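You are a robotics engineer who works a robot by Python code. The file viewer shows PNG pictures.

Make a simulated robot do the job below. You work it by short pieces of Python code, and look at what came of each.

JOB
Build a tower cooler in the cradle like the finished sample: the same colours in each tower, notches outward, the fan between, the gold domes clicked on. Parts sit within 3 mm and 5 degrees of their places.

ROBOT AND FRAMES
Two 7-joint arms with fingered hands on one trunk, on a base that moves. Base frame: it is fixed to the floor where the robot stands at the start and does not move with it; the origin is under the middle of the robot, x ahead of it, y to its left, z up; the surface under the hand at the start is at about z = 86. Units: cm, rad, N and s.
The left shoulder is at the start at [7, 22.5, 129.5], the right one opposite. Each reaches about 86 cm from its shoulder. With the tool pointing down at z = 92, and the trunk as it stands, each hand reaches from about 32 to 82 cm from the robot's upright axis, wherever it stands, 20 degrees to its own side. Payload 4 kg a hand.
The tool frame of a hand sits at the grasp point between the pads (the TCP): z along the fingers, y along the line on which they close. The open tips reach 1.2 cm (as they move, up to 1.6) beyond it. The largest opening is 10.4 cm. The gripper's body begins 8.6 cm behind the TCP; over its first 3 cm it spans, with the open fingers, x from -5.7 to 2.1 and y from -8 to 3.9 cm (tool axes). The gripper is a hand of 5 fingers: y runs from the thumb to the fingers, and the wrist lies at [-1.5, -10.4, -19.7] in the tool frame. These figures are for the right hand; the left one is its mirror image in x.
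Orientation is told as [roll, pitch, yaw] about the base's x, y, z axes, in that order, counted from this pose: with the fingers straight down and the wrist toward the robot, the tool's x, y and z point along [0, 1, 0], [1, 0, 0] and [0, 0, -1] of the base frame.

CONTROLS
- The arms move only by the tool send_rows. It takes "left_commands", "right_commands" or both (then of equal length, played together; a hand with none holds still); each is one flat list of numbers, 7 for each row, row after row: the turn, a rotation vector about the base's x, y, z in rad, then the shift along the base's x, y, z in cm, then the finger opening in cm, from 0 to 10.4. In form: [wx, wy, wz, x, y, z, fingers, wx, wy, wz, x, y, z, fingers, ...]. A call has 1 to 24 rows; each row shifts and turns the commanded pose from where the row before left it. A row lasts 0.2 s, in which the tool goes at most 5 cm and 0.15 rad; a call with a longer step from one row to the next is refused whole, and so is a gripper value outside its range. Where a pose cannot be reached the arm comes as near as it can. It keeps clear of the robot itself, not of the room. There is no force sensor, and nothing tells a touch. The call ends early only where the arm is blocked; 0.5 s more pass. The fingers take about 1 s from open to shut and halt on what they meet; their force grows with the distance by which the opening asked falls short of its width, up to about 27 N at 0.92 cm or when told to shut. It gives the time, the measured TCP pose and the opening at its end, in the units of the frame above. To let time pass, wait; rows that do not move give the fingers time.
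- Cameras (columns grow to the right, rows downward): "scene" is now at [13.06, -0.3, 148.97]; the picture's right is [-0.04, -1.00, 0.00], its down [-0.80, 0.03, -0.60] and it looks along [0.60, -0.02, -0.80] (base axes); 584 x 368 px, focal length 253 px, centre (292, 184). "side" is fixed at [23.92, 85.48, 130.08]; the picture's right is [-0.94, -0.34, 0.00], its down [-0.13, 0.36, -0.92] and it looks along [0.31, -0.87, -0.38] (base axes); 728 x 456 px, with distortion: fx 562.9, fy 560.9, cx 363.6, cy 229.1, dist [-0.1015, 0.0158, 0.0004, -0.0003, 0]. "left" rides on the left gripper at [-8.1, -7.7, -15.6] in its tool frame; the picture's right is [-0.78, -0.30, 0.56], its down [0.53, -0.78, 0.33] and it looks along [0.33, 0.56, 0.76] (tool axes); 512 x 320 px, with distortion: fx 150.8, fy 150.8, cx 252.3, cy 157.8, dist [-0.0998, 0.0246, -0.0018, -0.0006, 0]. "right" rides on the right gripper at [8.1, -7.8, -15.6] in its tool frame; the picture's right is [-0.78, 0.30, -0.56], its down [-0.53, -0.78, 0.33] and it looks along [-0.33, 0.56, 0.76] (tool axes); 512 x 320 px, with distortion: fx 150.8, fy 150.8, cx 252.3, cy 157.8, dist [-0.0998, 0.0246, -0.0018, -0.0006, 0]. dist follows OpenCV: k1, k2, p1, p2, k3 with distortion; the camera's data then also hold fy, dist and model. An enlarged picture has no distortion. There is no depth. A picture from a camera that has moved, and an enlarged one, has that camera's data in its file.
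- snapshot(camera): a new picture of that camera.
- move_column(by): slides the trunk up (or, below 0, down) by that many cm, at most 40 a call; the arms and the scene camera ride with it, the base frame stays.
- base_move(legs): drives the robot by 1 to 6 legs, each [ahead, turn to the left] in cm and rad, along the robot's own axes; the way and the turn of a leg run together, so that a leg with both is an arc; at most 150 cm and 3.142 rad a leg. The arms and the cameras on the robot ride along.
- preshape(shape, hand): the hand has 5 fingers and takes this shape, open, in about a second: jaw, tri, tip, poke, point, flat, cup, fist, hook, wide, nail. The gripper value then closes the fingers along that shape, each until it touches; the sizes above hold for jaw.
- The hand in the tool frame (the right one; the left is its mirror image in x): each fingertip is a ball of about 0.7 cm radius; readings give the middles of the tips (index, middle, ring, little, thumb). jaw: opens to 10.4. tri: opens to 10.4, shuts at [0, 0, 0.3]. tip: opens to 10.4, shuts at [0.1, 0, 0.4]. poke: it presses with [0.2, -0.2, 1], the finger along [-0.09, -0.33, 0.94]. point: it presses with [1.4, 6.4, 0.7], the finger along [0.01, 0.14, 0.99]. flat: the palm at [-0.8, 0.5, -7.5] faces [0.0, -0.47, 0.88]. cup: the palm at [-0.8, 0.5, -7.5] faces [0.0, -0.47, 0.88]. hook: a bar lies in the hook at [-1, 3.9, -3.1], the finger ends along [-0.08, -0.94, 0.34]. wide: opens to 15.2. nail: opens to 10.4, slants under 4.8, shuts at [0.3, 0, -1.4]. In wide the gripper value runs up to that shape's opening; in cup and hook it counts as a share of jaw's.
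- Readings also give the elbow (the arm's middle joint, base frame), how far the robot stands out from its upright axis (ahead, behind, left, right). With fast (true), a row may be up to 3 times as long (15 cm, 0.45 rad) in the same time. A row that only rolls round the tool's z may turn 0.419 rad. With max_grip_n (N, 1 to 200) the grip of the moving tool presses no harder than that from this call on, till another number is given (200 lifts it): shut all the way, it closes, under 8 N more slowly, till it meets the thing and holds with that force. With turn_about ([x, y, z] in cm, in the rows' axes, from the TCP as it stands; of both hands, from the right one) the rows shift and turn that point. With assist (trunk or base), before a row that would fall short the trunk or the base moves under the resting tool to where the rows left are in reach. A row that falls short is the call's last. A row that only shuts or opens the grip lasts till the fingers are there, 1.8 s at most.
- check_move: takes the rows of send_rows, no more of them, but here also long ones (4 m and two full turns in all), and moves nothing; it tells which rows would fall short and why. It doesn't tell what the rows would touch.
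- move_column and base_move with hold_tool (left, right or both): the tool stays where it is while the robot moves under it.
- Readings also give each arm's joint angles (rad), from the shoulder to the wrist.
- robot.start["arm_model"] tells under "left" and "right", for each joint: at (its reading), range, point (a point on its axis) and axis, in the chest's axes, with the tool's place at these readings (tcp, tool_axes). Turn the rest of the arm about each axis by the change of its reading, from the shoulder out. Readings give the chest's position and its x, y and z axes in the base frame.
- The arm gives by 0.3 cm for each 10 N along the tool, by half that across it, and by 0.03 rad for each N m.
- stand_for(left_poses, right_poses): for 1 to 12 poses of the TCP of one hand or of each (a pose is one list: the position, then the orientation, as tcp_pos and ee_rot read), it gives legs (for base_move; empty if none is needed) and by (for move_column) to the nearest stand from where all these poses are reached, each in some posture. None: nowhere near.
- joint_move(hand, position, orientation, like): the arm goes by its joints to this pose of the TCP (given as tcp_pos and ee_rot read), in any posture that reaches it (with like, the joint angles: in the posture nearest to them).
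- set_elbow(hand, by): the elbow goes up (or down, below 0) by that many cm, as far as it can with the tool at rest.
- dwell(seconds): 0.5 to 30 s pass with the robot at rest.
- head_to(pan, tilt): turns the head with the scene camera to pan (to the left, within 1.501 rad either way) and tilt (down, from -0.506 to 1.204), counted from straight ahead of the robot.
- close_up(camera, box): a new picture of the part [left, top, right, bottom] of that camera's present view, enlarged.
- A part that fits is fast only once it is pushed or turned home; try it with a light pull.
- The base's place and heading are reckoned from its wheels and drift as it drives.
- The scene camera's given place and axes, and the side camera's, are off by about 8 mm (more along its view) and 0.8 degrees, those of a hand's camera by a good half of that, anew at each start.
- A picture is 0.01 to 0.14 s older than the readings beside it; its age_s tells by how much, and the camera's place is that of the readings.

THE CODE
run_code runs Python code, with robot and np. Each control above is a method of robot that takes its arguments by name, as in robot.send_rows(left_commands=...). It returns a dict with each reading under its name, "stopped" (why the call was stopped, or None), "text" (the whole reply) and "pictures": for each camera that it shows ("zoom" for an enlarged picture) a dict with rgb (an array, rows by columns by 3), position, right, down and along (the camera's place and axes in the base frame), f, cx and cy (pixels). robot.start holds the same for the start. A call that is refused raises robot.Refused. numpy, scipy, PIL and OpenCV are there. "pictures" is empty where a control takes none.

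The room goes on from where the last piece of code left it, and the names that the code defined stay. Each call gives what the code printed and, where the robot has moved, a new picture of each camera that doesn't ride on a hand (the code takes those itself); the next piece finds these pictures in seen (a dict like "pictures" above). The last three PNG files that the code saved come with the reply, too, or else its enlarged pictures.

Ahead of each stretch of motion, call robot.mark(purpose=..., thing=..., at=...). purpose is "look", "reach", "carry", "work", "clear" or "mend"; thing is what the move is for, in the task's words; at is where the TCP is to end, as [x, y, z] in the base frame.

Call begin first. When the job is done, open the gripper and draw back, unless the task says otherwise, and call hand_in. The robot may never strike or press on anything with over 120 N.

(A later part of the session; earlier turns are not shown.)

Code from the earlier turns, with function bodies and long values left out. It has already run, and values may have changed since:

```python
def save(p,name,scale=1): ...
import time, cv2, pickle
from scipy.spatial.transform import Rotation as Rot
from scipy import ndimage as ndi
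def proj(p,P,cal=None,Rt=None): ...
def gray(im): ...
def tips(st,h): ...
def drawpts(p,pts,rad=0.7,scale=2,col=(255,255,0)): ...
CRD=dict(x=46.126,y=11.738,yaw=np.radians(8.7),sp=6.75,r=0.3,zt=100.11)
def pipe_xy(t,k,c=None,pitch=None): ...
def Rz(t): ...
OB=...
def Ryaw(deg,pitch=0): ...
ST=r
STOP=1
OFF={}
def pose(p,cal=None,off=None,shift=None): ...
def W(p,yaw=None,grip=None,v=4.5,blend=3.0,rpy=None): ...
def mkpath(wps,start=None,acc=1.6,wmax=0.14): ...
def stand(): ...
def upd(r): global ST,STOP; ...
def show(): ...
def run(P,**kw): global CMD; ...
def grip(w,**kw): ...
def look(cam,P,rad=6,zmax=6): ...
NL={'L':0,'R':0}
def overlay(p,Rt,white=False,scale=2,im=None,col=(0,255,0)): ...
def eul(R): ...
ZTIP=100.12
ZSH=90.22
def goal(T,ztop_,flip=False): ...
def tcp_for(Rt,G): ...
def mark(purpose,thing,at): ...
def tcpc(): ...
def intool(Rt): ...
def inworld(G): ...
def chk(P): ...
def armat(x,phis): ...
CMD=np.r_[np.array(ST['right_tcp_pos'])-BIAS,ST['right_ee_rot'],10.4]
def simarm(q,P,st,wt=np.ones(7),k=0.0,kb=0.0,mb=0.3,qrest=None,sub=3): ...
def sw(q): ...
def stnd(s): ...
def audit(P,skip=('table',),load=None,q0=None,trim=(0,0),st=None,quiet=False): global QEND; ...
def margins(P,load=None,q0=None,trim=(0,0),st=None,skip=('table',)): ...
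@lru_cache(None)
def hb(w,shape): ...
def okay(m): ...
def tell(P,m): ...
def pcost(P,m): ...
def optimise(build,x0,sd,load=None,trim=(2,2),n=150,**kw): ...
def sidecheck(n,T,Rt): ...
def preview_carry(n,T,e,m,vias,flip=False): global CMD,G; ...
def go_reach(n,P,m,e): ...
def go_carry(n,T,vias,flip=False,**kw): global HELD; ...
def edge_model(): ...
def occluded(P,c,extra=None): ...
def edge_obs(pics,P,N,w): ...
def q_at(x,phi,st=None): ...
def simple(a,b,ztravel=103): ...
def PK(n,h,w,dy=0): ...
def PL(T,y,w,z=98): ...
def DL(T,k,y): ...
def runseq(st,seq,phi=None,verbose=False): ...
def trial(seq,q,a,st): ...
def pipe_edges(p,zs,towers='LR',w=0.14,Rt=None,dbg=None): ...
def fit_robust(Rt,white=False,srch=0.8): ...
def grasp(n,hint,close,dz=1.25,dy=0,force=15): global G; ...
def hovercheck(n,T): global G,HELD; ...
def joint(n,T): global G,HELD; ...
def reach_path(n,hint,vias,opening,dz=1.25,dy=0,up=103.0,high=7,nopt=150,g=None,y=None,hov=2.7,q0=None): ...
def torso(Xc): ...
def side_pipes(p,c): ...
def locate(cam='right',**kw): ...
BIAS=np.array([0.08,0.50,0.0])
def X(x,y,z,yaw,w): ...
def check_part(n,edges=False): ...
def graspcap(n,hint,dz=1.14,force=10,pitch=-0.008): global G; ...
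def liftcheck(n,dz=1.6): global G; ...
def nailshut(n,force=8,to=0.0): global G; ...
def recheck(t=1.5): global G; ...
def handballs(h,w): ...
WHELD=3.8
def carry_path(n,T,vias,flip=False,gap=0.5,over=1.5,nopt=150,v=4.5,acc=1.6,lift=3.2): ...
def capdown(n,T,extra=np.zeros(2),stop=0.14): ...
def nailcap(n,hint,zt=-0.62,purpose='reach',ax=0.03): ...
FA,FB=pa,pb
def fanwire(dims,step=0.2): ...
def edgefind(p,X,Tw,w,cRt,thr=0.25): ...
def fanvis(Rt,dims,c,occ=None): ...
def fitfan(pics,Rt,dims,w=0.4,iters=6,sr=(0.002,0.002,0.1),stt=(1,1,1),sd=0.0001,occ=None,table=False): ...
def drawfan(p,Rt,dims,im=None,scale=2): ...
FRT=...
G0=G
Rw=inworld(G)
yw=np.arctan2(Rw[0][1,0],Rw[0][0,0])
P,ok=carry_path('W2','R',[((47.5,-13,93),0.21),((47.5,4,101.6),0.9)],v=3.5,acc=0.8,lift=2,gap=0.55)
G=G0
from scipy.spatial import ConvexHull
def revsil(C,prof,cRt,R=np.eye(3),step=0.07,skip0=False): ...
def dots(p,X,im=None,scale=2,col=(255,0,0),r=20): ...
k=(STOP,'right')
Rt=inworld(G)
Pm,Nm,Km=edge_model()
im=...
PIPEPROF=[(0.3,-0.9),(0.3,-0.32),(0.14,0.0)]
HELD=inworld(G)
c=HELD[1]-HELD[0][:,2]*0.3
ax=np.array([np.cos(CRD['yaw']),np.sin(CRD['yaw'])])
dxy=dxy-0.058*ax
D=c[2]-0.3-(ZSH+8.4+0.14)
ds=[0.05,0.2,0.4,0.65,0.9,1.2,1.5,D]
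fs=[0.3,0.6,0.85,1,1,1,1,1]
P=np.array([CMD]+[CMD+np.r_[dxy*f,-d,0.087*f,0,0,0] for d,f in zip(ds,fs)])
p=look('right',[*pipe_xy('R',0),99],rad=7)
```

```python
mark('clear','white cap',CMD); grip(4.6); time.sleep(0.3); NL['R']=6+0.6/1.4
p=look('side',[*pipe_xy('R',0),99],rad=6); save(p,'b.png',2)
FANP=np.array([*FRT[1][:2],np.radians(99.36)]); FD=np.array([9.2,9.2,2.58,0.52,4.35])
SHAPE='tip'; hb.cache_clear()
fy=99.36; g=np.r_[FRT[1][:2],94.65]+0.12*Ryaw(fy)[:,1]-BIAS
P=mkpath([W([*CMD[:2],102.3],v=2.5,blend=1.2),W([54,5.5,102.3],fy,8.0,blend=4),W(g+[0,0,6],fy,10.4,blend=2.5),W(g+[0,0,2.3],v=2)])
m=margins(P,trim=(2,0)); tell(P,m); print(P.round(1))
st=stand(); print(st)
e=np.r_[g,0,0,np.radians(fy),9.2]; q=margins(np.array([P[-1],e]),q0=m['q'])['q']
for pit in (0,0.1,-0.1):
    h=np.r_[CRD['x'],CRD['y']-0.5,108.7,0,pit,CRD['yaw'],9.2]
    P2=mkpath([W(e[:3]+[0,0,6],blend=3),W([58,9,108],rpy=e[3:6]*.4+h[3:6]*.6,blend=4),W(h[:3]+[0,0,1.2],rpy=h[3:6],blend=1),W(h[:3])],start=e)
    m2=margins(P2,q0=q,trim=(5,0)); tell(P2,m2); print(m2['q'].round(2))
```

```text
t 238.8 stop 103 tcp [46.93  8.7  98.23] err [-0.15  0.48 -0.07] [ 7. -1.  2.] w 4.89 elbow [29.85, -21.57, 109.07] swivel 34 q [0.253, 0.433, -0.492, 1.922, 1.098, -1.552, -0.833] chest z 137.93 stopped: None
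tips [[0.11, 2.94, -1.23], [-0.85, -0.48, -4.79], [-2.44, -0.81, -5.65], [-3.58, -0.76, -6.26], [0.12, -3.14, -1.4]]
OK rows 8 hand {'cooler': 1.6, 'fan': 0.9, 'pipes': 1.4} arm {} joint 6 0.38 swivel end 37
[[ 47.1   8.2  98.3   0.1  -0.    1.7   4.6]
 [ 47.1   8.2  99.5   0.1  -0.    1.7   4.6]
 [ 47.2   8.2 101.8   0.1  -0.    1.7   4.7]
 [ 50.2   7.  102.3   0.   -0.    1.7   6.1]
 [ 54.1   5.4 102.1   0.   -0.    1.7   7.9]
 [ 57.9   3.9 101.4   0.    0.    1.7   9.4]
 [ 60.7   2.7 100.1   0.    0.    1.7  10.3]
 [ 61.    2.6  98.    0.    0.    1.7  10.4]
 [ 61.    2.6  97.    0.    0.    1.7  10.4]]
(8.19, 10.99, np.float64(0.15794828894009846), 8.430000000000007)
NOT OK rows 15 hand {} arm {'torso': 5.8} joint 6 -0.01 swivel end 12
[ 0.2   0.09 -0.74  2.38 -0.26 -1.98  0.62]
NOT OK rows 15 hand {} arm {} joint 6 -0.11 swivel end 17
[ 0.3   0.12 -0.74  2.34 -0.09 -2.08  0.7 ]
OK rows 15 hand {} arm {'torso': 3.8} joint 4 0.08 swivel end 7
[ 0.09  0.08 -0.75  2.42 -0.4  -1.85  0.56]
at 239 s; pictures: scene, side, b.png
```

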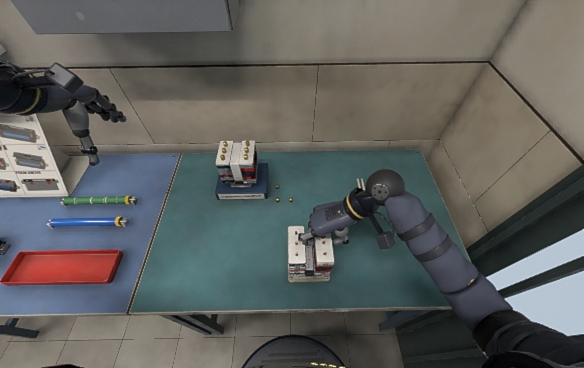

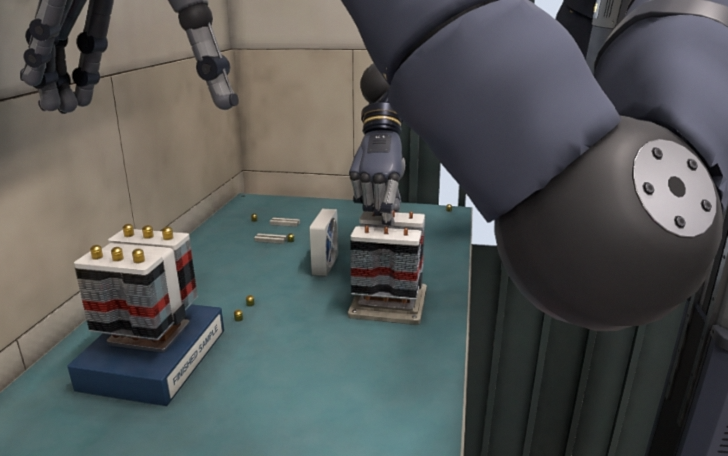

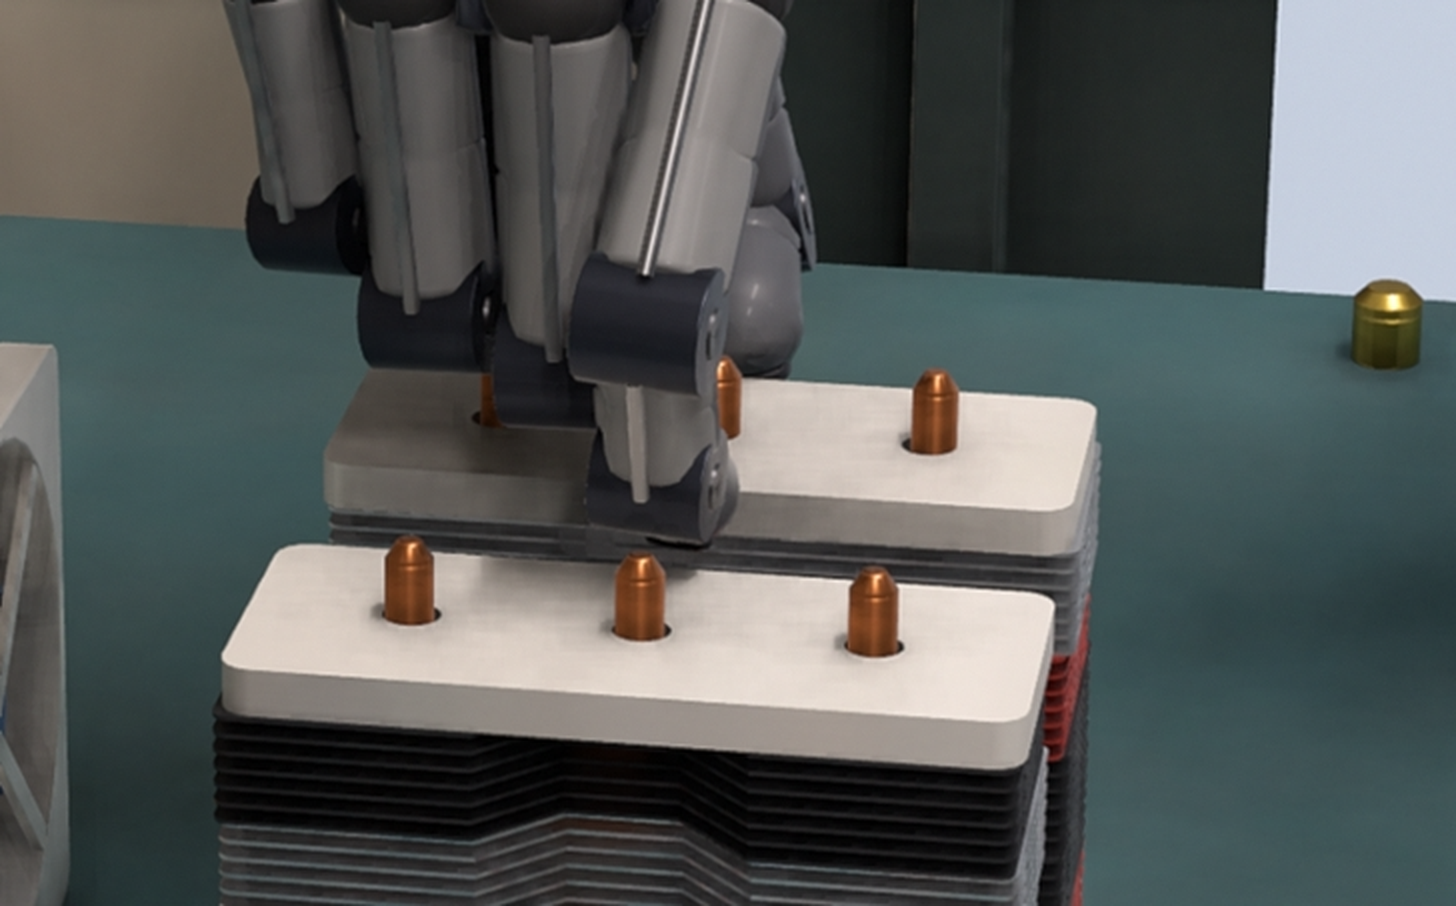

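```python
if chk(P):
    mark('reach','fan',g); run(P); time.sleep(0.8); r=robot.dwell(seconds=0.5); upd(r); print(r['right_fingertips'], r['right_opening'] if 'right_opening' in r else '')
def handocc(X,c):
    R,tt=tcpc(); B=hb(round(float(max(CMD[6],WHELD)),1),SHAPE); Bw=tt+B[:,:3]@R.T; keep=B[:,0]<3 if np.linalg.norm(c-tt)<25 else np.ones(len(B),bool); Bw=Bw[keep]; r=B[keep,3]
    d=c-X; d=d/np.linalg.norm(d,axis=1)[:,None]; v=Bw[None]-X[:,None]; s=(v*d[:,None]).sum(2)
    return ((np.linalg.norm(v-s[...,None]*d[:,None],axis=2)<r+0.25)&(s>0)).any(1)
ph=look('right',FRT[1]+[0,0,1],rad=8); ps=look('side',FRT[1]+[0,0,3],rad=8)
Fh,_,info=fitfan([ph],FRT,FD,w=0.4,occ=handocc,stt=(.3,.3,.1),sr=(.004,.004,.01)); print('hand cam',(Fh[1]-FRT[1]).round(3),eul(Fh[0]@FRT[0].T),info); print('fan in tool',intool(Fh)[1].round(2),eul(intool(Fh)[0]))
save(drawfan(ph,Fh,FD,im=drawpts(ph,tips(ST,'right')[[0,4]])),'a.png'); save(drawfan(ps,FRT,FD,im=drawpts(ps,tips(ST,'right')[[0,4]])),'b.png')
pc=look('scene',[CRD['x'],CRD['y'],99],rad=6); save(overlay(pc,goal('R',99.22),True,im=overlay(pc,goal('L',99.22),True)),'c.png'); PCAP=pc
```

```text
t 240.9 stop 104 tcp [60.84  2.96 96.93] err [-0.16  0.38 -0.02] [4. 4. 4.] w 9.3 elbow [36.41, -20.54, 112.14] swivel 37 q [0.501, 0.442, -0.431, 1.461, 1.194, -1.531, -1.19] chest z 137.88 stopped: None
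[[0.14, 5.76, 0.21], [-0.85, -0.48, -4.79], [-2.57, -0.77, -5.6], [-3.58, -0.76, -6.26], [0.02, -6.06, 0.11]] 
hand cam [-0.163 -0.181  0.117] [ 0.04 -0.09 -0.1 ] {'n': [(249, 275)], 'sd': [0.001, 0.0, 0.001, 0.004, 0.005, 0.013]}
fan in tool [-0.07 -0.22  6.18] [179.74  -0.15  90.32]
at 244 s; pictures: scene, side, a.png, b.png, c.png
```

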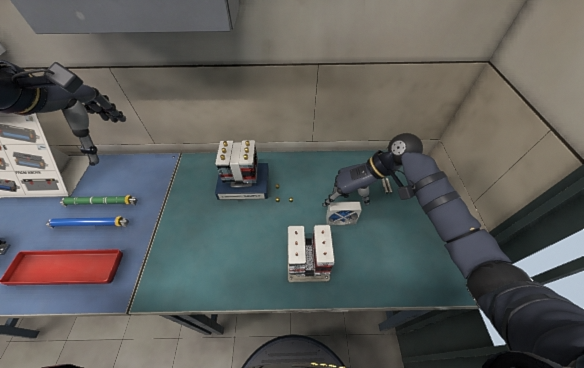

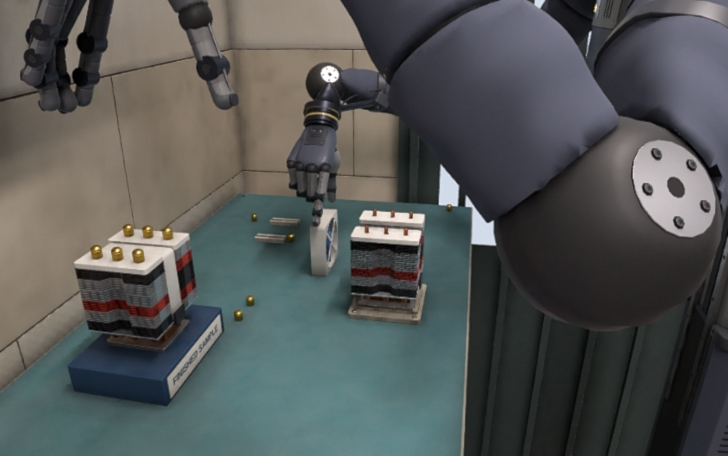

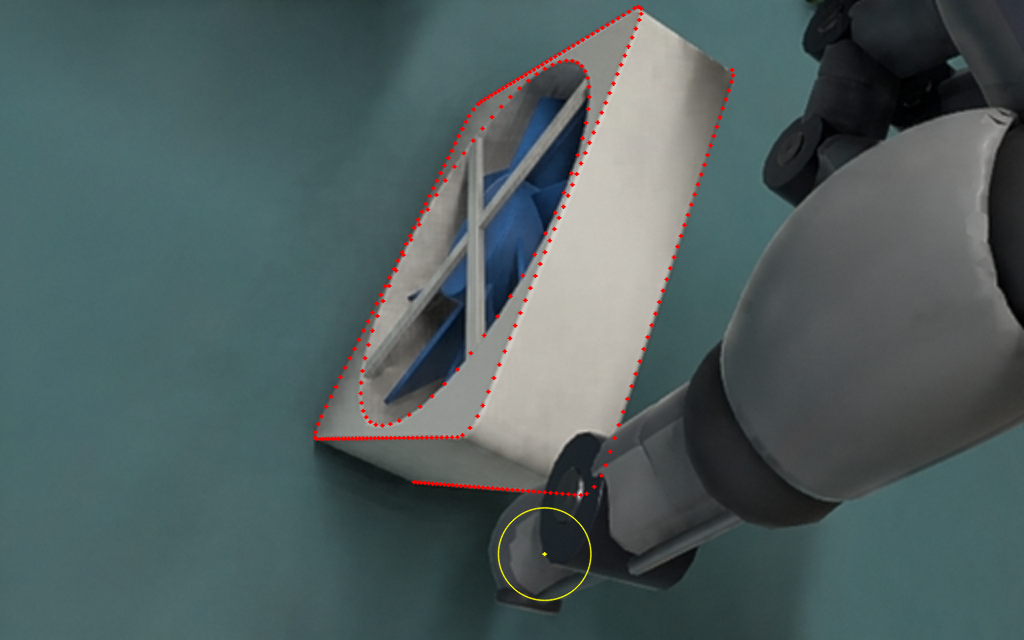

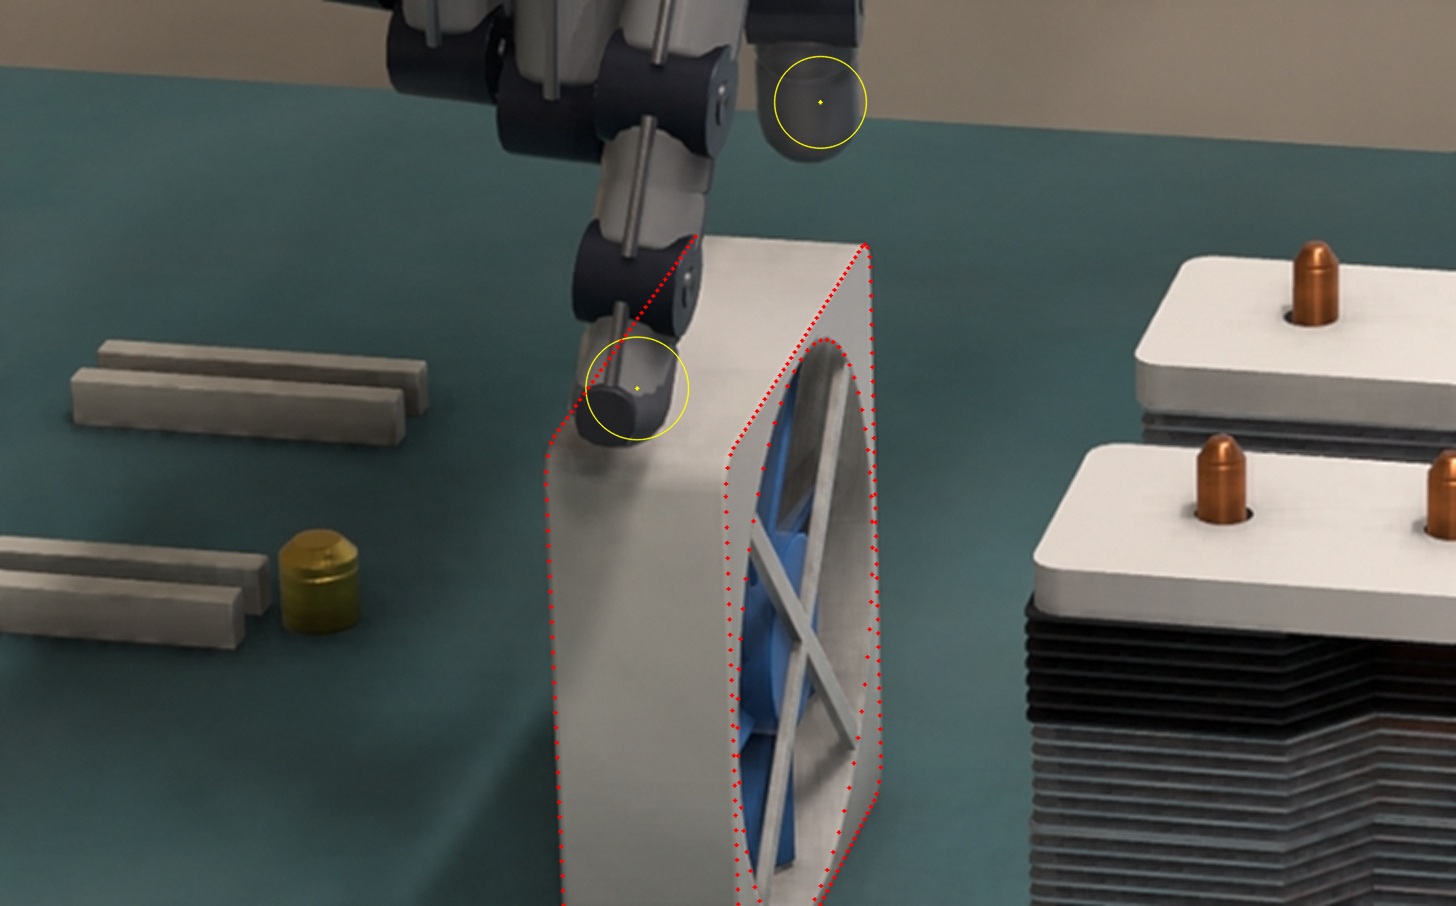

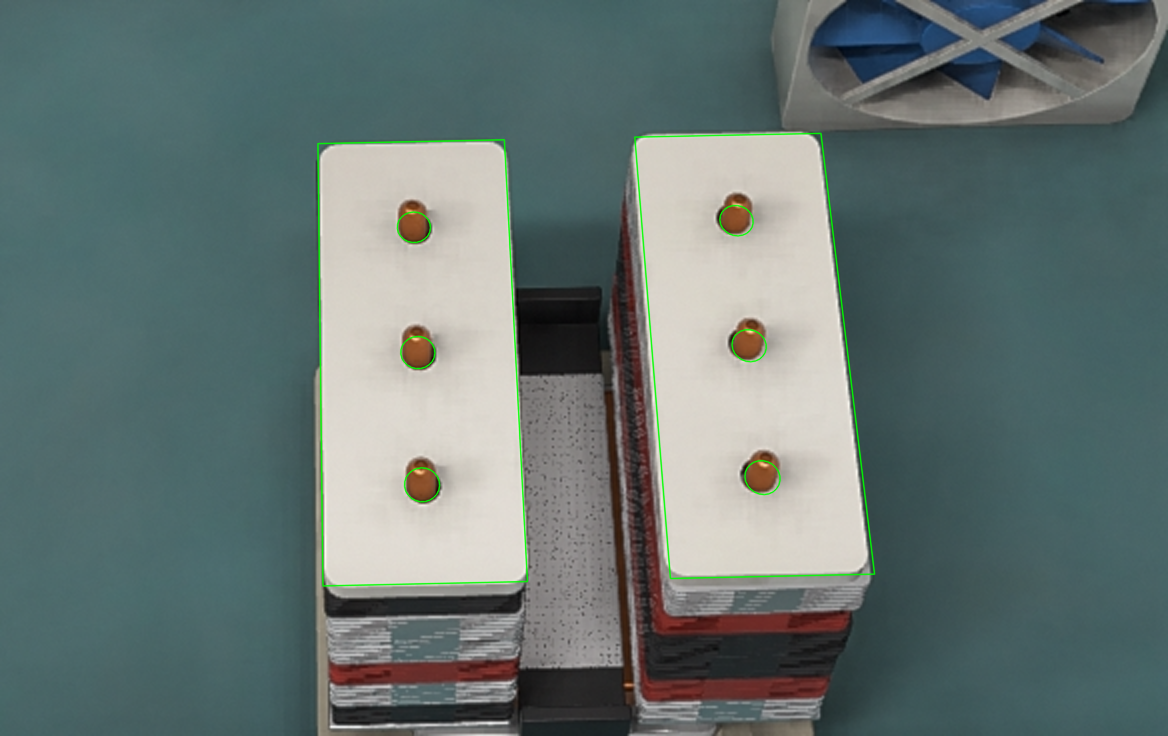

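```python
ph2=look('right',FRT[1]+[0,0,4.6],rad=4.5)
F2,D2,info=fitfan([ph,ph2],Fh,FD,w=0.15,occ=handocc,stt=(.3,.3,.3),sr=(.004,.004,.01),sd=np.array([1e-3,1e-3,.2,.1,.1])); print(D2.round(3),info)
def profile(p,A,B,n=400,along=None):
    s=np.linspace(0,1,n); X=A+(B-A)*s[:,None]; I=0
    for o in np.linspace(-.5,.5,11):
        uv=proj(p,X+o*along); I=I+ndi.map_coordinates(gray(p['rgb']),[uv[:,1],uv[:,0]],order=1)/11
    return I
def edges1(I,L,lo=None):
    g=ndi.gaussian_filter1d(I,3,order=1); i=[j for j in range(1,len(g)-1) if abs(g[j])>=abs(g[j-1]) and abs(g[j])>abs(g[j+1]) and abs(g[j])>0.25*np.abs(g).max()]
    return [(round((j/(len(I)-1)-.5)*L,3),round(float(g[j]),1)) for j in i]
Rc=Rz(CRD['yaw']); c0=np.array([CRD['x'],CRD['y'],99.22])
for x in (-4,-1.4,1.4,4):
    print(x,edges1(profile(PCAP,c0+Rc@[x,-6,0],c0+Rc@[x,6,0],1200,Rc[:,0]*0.6),12))
Rf=FRT[0]; t0=FRT[1]+[0,0,4.6]
for x in(-3,0,3): print('fan scene',edges1(profile(FA,t0+Rf@[x,-2,0],t0+Rf@[x,2,0],400,Rf[:,0]),4),'hand',edges1(profile(ph2,Fh[1]+Fh[0]@[x,-2,4.6],Fh[1]+Fh[0]@[x,2,4.6],400,Rf[:,0]),4))
for z in(-3,0,3): print('fan end, side',edges1(profile(FB,FRT[1]+Rf@[4.6,-2,z],FRT[1]+Rf@[4.6,2,z],400,Rf[:,2]),4))
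p=look('scene',[71.5,37,101],rad=5); save(p,'a.png',2); p=look('right',[CRD['x'],CRD['y'],99],rad=6)
if p: save(p,'b.png',2)
```

```text
[9.2   9.2   2.598 0.546 4.369] {'n': [(246, 274), (168, 186)], 'sd': [0.001, 0.0, 0.0, 0.006, 0.006, 0.016]}
-4 [(-5.319, 17.0), (-1.306, -9.0), (-1.196, -8.6), (-0.656, 7.3), (-0.545, -9.9), (-0.355, 8.5), (1.376, 12.9), (5.369, -13.5), (5.53, -7.5)]
-1.4 [(-5.329, 16.5), (-1.316, -10.8), (-1.166, -6.3), (-0.656, 6.4), (-0.545, -8.9), (-0.355, 7.2), (1.376, 13.0), (5.379, -8.4), (5.52, -8.0)]
1.4 [(-5.339, 16.0), (-1.316, -11.2), (-1.126, -7.0), (1.356, 17.8), (5.379, -14.6)]
4 [(-5.339, 13.5), (-1.316, -9.8), (1.366, 12.7), (5.379, -15.1)]
fan scene [(-1.278, 7.8), (1.328, -5.5)] hand [(-1.308, 9.0), (1.278, -6.2), (1.639, -4.5), (1.799, 2.4)]
fan scene [(-1.288, 7.8), (1.338, -4.6), (1.469, -10.1)] hand [(-1.308, 8.0), (1.368, -13.7)]
fan scene [(-1.278, 8.0), (1.328, -5.5), (1.9, -2.8)] hand [(-1.328, -1.6), (-1.248, 1.3), (-0.366, 1.7), (0.727, -2.4), (0.887, -2.4), (1.028, -2.4), (1.198, -1.9), (1.298, -4.0), (1.499, -1.9), (1.669, -1.9), (1.83, -1.9), (1.97, -1.7)]
fan end, side [(-1.288, 5.1), (1.288, 3.1)]
fan end, side [(-1.288, 5.8), (1.378, -9.9), (1.87, 6.5)]
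fan end, side [(-1.258, 3.9), (1.228, 1.5), (1.559, -5.6), (1.709, 2.3)]
at 248 s; pictures: a.png, b.png
```

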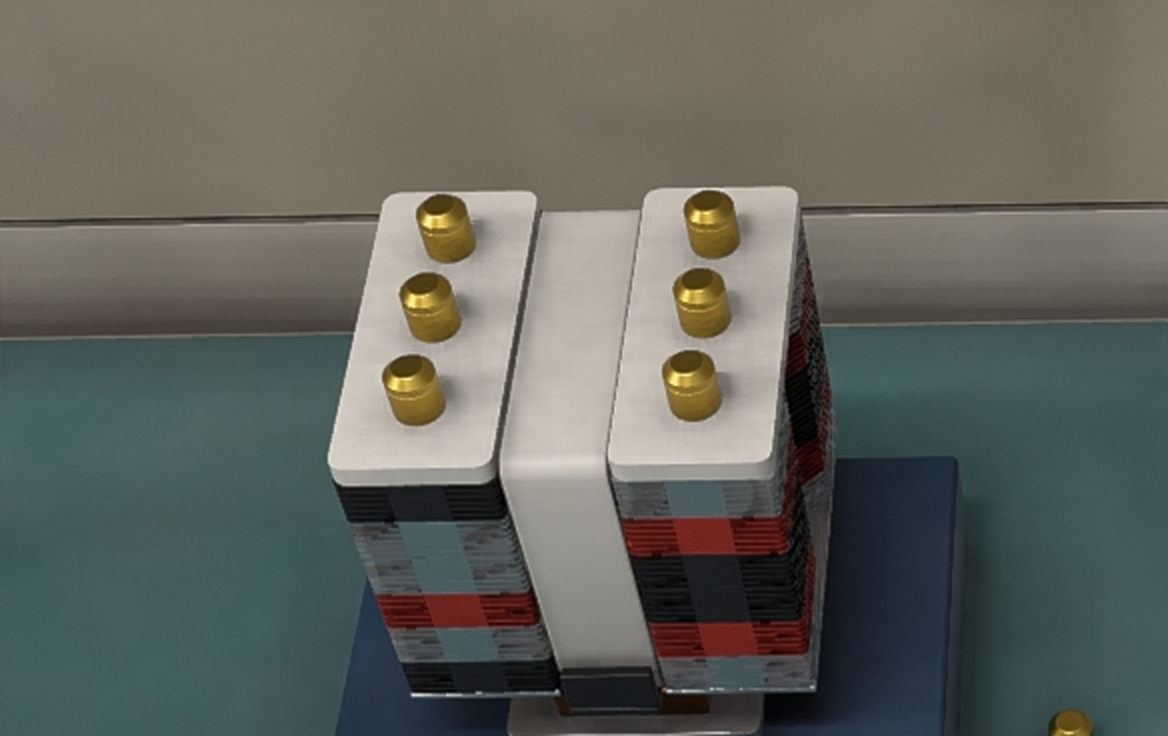

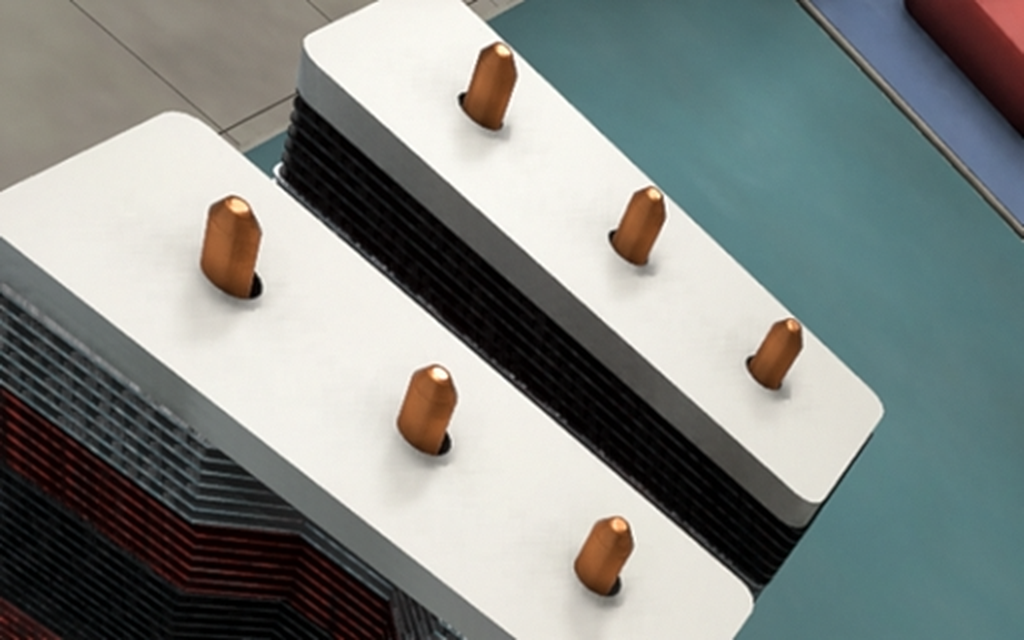

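```python
print('seat check: layer offsets on the near end faces')
pe=look('scene',[CRD['x']-4.7,CRD['y']-0.7,95],rad=5); save(pe,'c.png',2)
Rt_=Ryaw(fy); d=Rt_@np.array([-0.11,-0.12,0])
mark('reach','fan',g); run(mkpath([W(CMD[:3]+d+[0,0,0.8],v=1.5)]))
r=robot.preshape(shape='tri',hand='right'); upd(r); SHAPE='tri'; hb.cache_clear(); show(); time.sleep(0.5); r=robot.dwell(seconds=0.5); upd(r); print(r['right_fingertips'])
ph=look('right',FRT[1]+[0,0,1],rad=8)
Fh,_,info=fitfan([ph],FRT,FD,w=0.4,occ=handocc,stt=(.3,.3,.2),sr=(.004,.004,.01)); GF=intool(Fh); print(info,'fan in tool',GF[1].round(2),eul(GF[0]))
ps=look('side',FRT[1]+[0,0,4],rad=8); save(drawfan(ps,FRT,FD),'b.png'); save(drawfan(ph,Fh,FD),'a.png')
```

```text
seat check: layer offsets on the near end faces
t 250.8 stop 106 tcp [61.07  3.07 97.78] err [-0.06  0.59  0.03] [5. 2. 4.] w 9.3 elbow [37.28, -21.05, 112.9] swivel 37 q [0.511, 0.447, -0.428, 1.471, 1.199, -1.545, -1.178] chest z 137.88 stopped: None
t 251.8 stop 107 tcp [61.07  3.06 97.76] err [-0.06  0.58  0.01] [3. 1. 4.] w 9.4 elbow [37.28, -21.05, 112.9] swivel 37 q [0.511, 0.447, -0.428, 1.47, 1.199, -1.545, -1.178] chest z 137.88 stopped: None
[[0.74, 5.88, 0.23], [-0.9, 5.9, 0.41], [-2.57, -0.77, -5.6], [-3.58, -0.76, -6.26], [0.02, -6.06, 0.11]]
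{'n': [(262, 283)], 'sd': [0.001, 0.0, 0.001, 0.004, 0.004, 0.013]} fan in tool [ 0.09 -0.08  6.98] [179.72  -0.14  90.34]
at 254 s; pictures: scene, side, c.png, b.png, a.png
```

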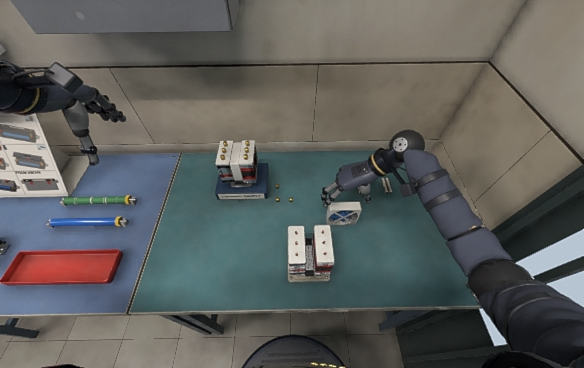

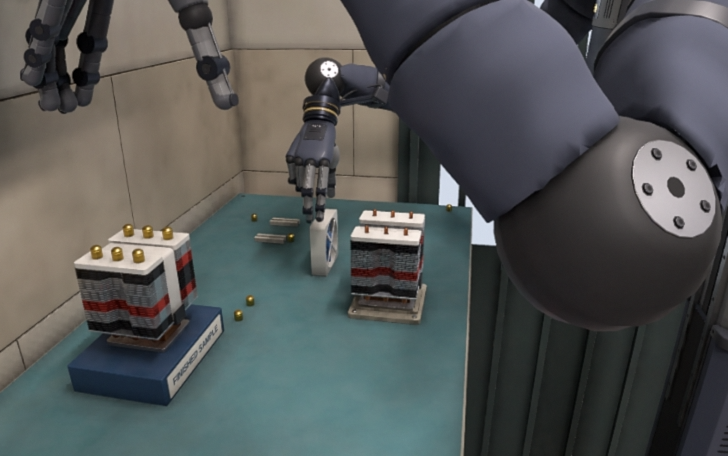

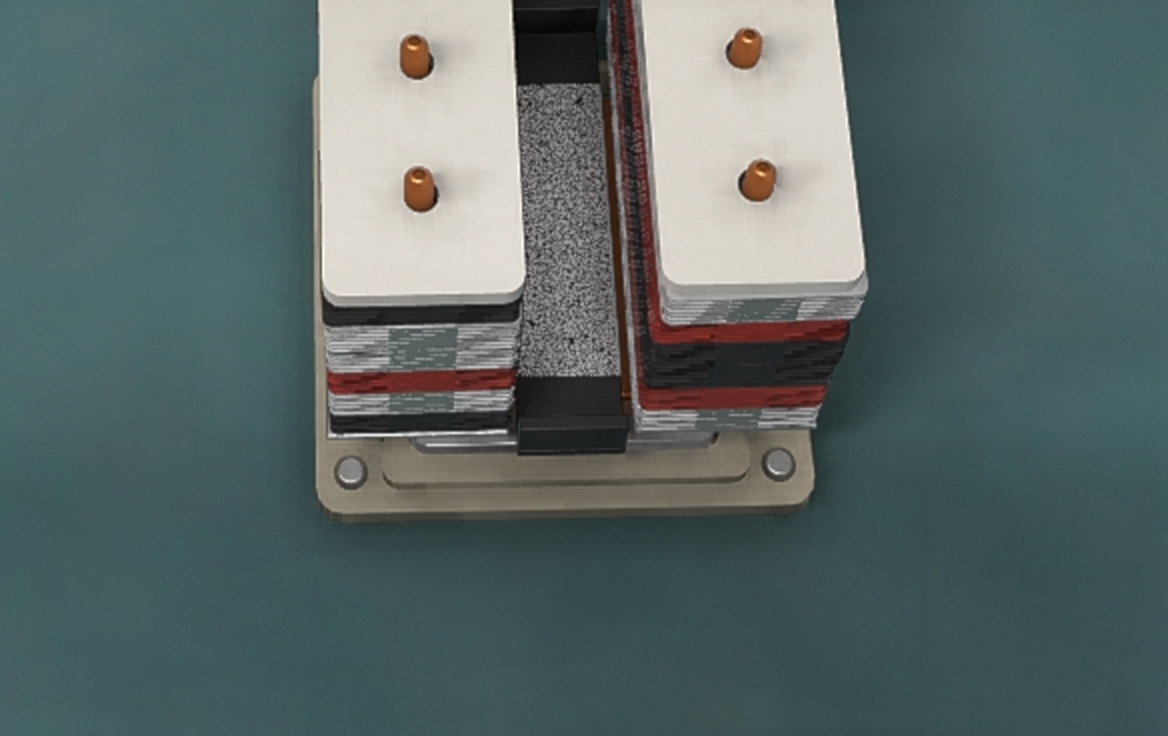

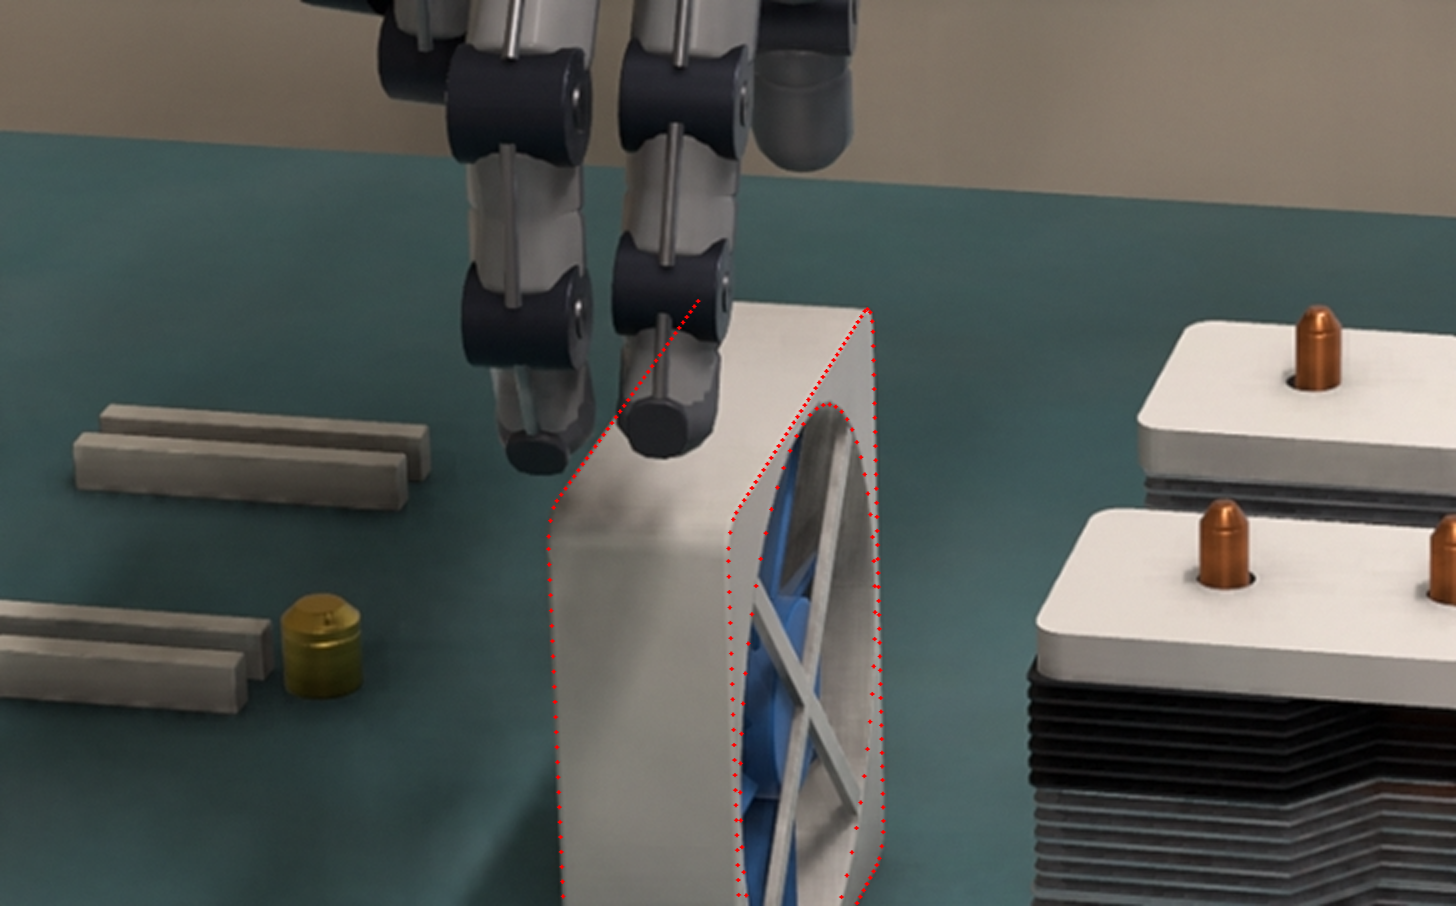

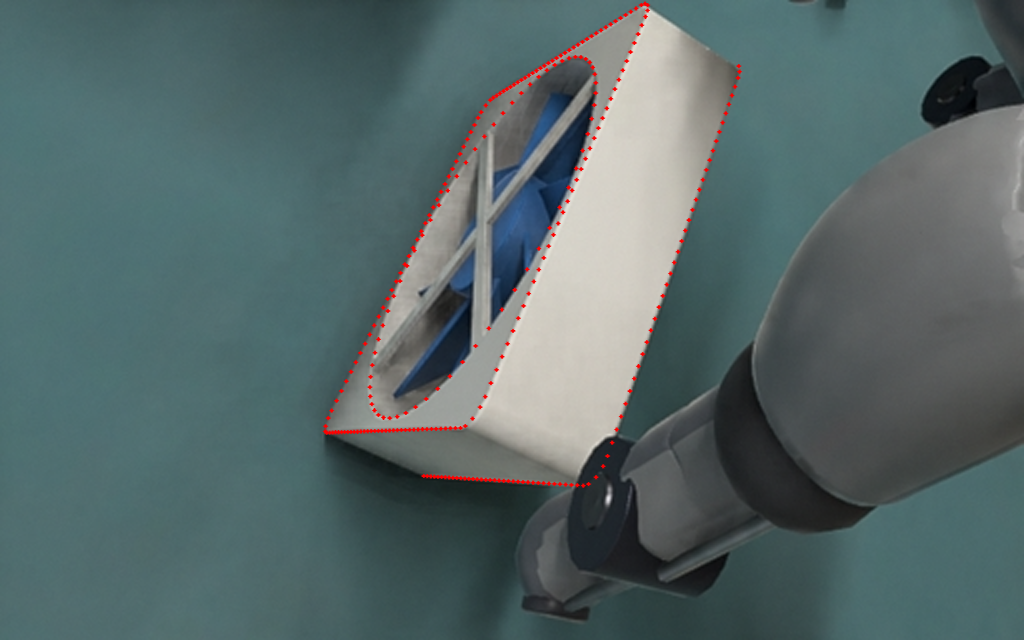

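```python
g=CMD[:3]+Ryaw(fy)@np.array([0.08,0.0,0])-[0,0,2.9]
mark('reach','fan',g); run(mkpath([W(g+[0,0,1.6],v=1.5,blend=0.5),W(g,v=1.0)]))
grip(8.0,max_grip_n=15); time.sleep(0.6); WHELD=0
def fanfit_held(G_,w=0.4):
    F=inworld(G_); ph=look('right',F[1]+[0,0,1],rad=8)
    Fh,_,info=fitfan([ph],F,FD,w=w,occ=handocc,stt=(.3,.3,.3),sr=(.03,.03,.03)); G2=intool(Fh)
    print(info['n'],'fan in tool',G2[1].round(2),eul(G2[0]),'moved',(G2[1]-G_[1]).round(2),eul(G2[0]@G_[0].T)); save(drawfan(ph,Fh,FD),'a.png'); return G2
GF=fanfit_held((GF[0],np.array([0,-0.08,4.08])))
ps=look('side',FRT[1]+[0,0,1],rad=10); save(drawfan(ps,FRT,FD),'b.png')
```

```text
t 255.0 stop 109 tcp [60.93  2.95 94.83] err [-0.12  0.49 -0.02] [5. 2. 4.] w 9.67 elbow [36.31, -20.3, 111.82] swivel 37 q [0.487, 0.433, -0.44, 1.412, 1.185, -1.494, -1.236] chest z 137.88 stopped: None
t 256.4 stop 110 tcp [60.92  2.92 94.84] err [-0.13  0.46 -0.01] [5. 2. 4.] w 8.89 elbow [36.31, -20.3, 111.82] swivel 37 q [0.485, 0.433, -0.44, 1.414, 1.185, -1.494, -1.236] chest z 137.88 stopped: None
tips [[0.94, 5.07, 0.32], [-0.97, 5.12, 0.35], [-2.41, -0.77, -6.09], [-3.64, -0.76, -6.7], [0.02, -5.08, 0.35]]
[(224, 250)] fan in tool [-0.04  0.03  4.09] [-179.93   -0.16   90.  ] moved [-0.04  0.11  0.01] [ 0.02  0.35 -0.34]
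at 256 s; pictures: scene, side, a.png, b.png
```

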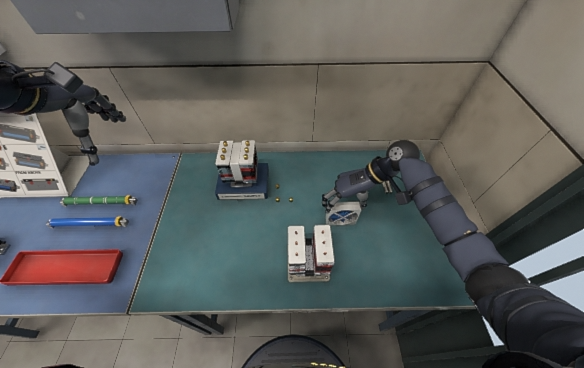

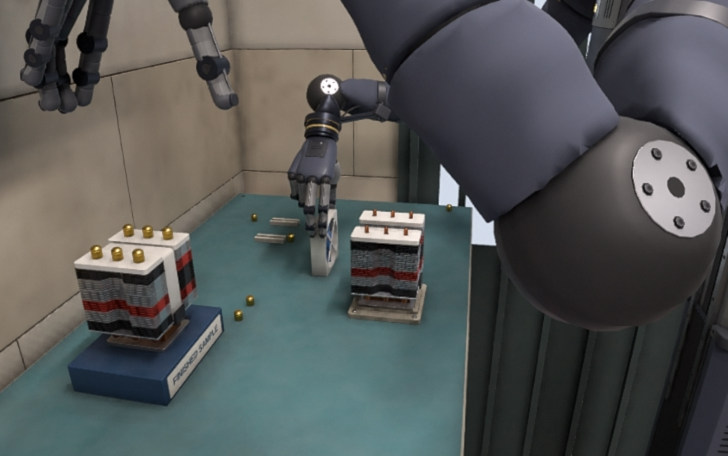

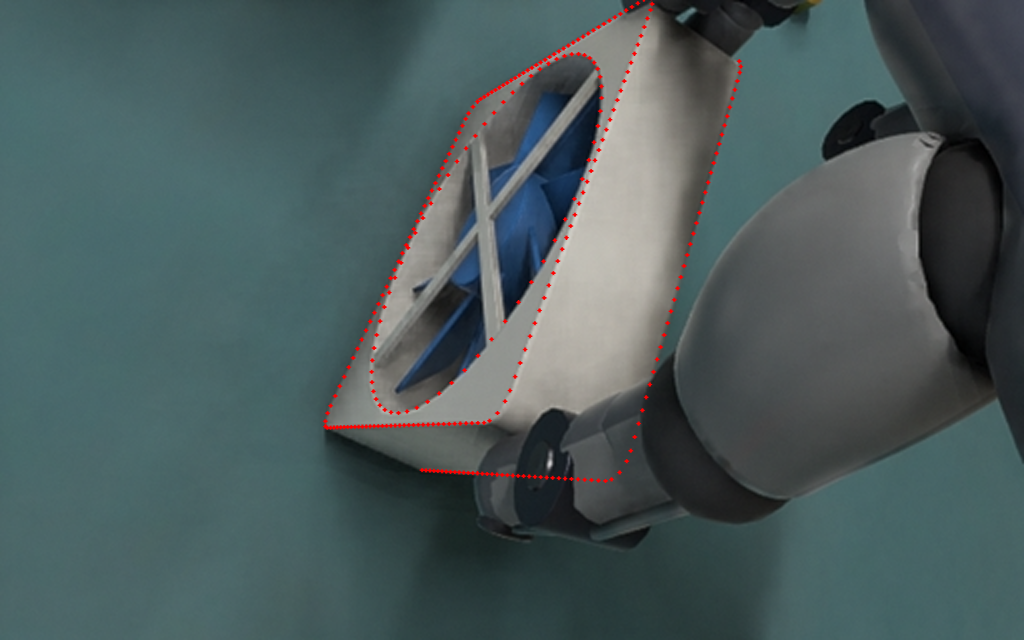

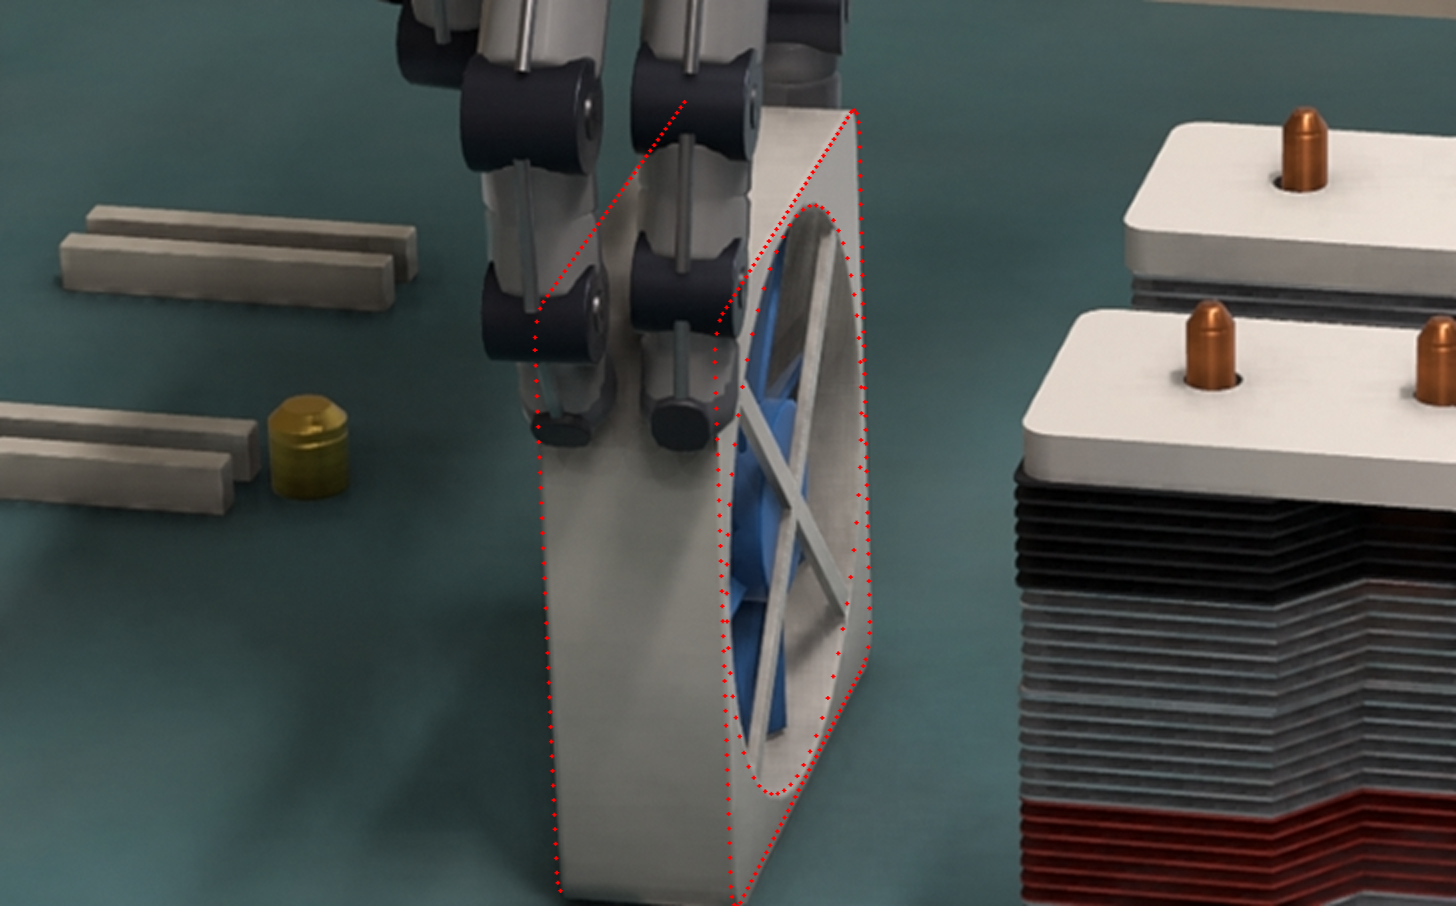

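```python
mark('carry','fan',CMD[:3]+[0,0,4.5])
r=robot.move_column(by=4.5); upd(r); CMD[2]+=4.5; show(); time.sleep(0.5)
GF=fanfit_held(GF)
OBFAN=OB.pop('fan')
def fanload(G_): return np.array([G_[1]+G_[0]@[x,y,z] for x in np.linspace(-4.6,4.6,9) for y in(-1.3,0,1.3) for z in(-4.6,-2,1,4.6)])
Rc=Rz(CRD['yaw'])
def fangoal(zlow,pit,lat=0.028,roll=0.0,x=0.0,dyaw=0.0):
    """fan pose with its lowest point at zlow and the middle of its underside over the slot's middle"""
    R=Rz(CRD['yaw']+dyaw)@Rot.from_euler('xy',[roll,pit]).as_matrix(); low=(fanwire(FD)[0]@R.T)[:,2].min(); b=R@[0,0,-4.6]
    c=np.r_[CRD['x'],CRD['y'],0]+Rc@[x,lat,0]-b; c[2]=zlow-low; return R,c
h,rp=tcp_for(fangoal(99.22+0.4,-0.09),GF); h=h-BIAS; a=CMD[3:6].copy(); print(h.round(2),rp.round(3))
def build(x):
    x=x.reshape(-1,4); f=np.maximum.accumulate(np.clip(x[:,3],0,1))
    return mkpath([W([p[0],p[1],np.clip(p[2],CMD[2]+2,h[2]+2.6)],rpy=a+(rp-a)*ff,blend=5,v=3.5) for p,ff in zip(x,f)]+[W(h+[0,0,1.6],rpy=rp,blend=1.0,v=3.5),W(h,v=0.8)],acc=0.9)
P,m=optimise(build,[61,6,105,0.3,56,11,110.5,0.85],[1.5,2,1.5,.08]*2,fanload(GF),trim=(0,3),n=150); print(P[:,[0,1,2,5]].round(1).tolist()); print(m['q'].round(2))
```

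```text
t 257.6 stop 111 tcp [60.93  3.05 99.25] err [-0.12  0.59 -0.1 ] [2. 3. 4.] w 8.79 elbow [36.07, -19.99, 116.5] swivel 36 q [0.482, 0.421, -0.424, 1.408, 1.169, -1.504, -1.243] chest z 142.51 stopped: None
[(227, 251)] fan in tool [-0.04  0.01  4.07] [179.76  -0.26  90.17] moved [-0.01 -0.02 -0.02] [ 0.11 -0.31  0.18]
[ 45.66  11.43 108.62] [ 0.004 -0.095  0.157]
OK rows 19 hand {'cooler': 2.3, 'pipes': 1.9} arm {'torso': 2.8} joint 4 0.13 swivel end 3
vias [55.41, 8.73, 112.67, 0.24, 53.12, 12.17, 111.74, 0.87]
[[61.0, 2.5, 99.4, 1.7], [60.7, 2.9, 100.1, 1.7], [60.0, 3.7, 101.6, 1.7], [58.9, 4.8, 103.9, 1.6], [57.6, 6.3, 106.7, 1.5], [56.3, 7.8, 109.3, 1.4], [55.4, 8.8, 110.9, 1.3], [55.0, 9.3, 111.2, 1.2], [54.8, 9.7, 111.2, 1.1], [54.5, 10.1, 111.2, 1.0], [54.3, 10.5, 111.2, 0.9], [54.0, 10.8, 111.2, 0.7], [53.7, 11.2, 111.2, 0.6], [53.5, 11.6, 111.2, 0.5], [53.0, 11.9, 111.2, 0.4], [51.0, 11.9, 110.9, 0.3], [48.2, 11.7, 110.6, 0.2], [46.2, 11.5, 110.3, 0.2], [45.7, 11.4, 109.3, 0.2], [45.7, 11.4, 108.6, 0.2]]
[-0.06  0.11 -0.74  2.36 -0.44 -1.65  0.59]
at 258 s; pictures: scene, side, a.png
```

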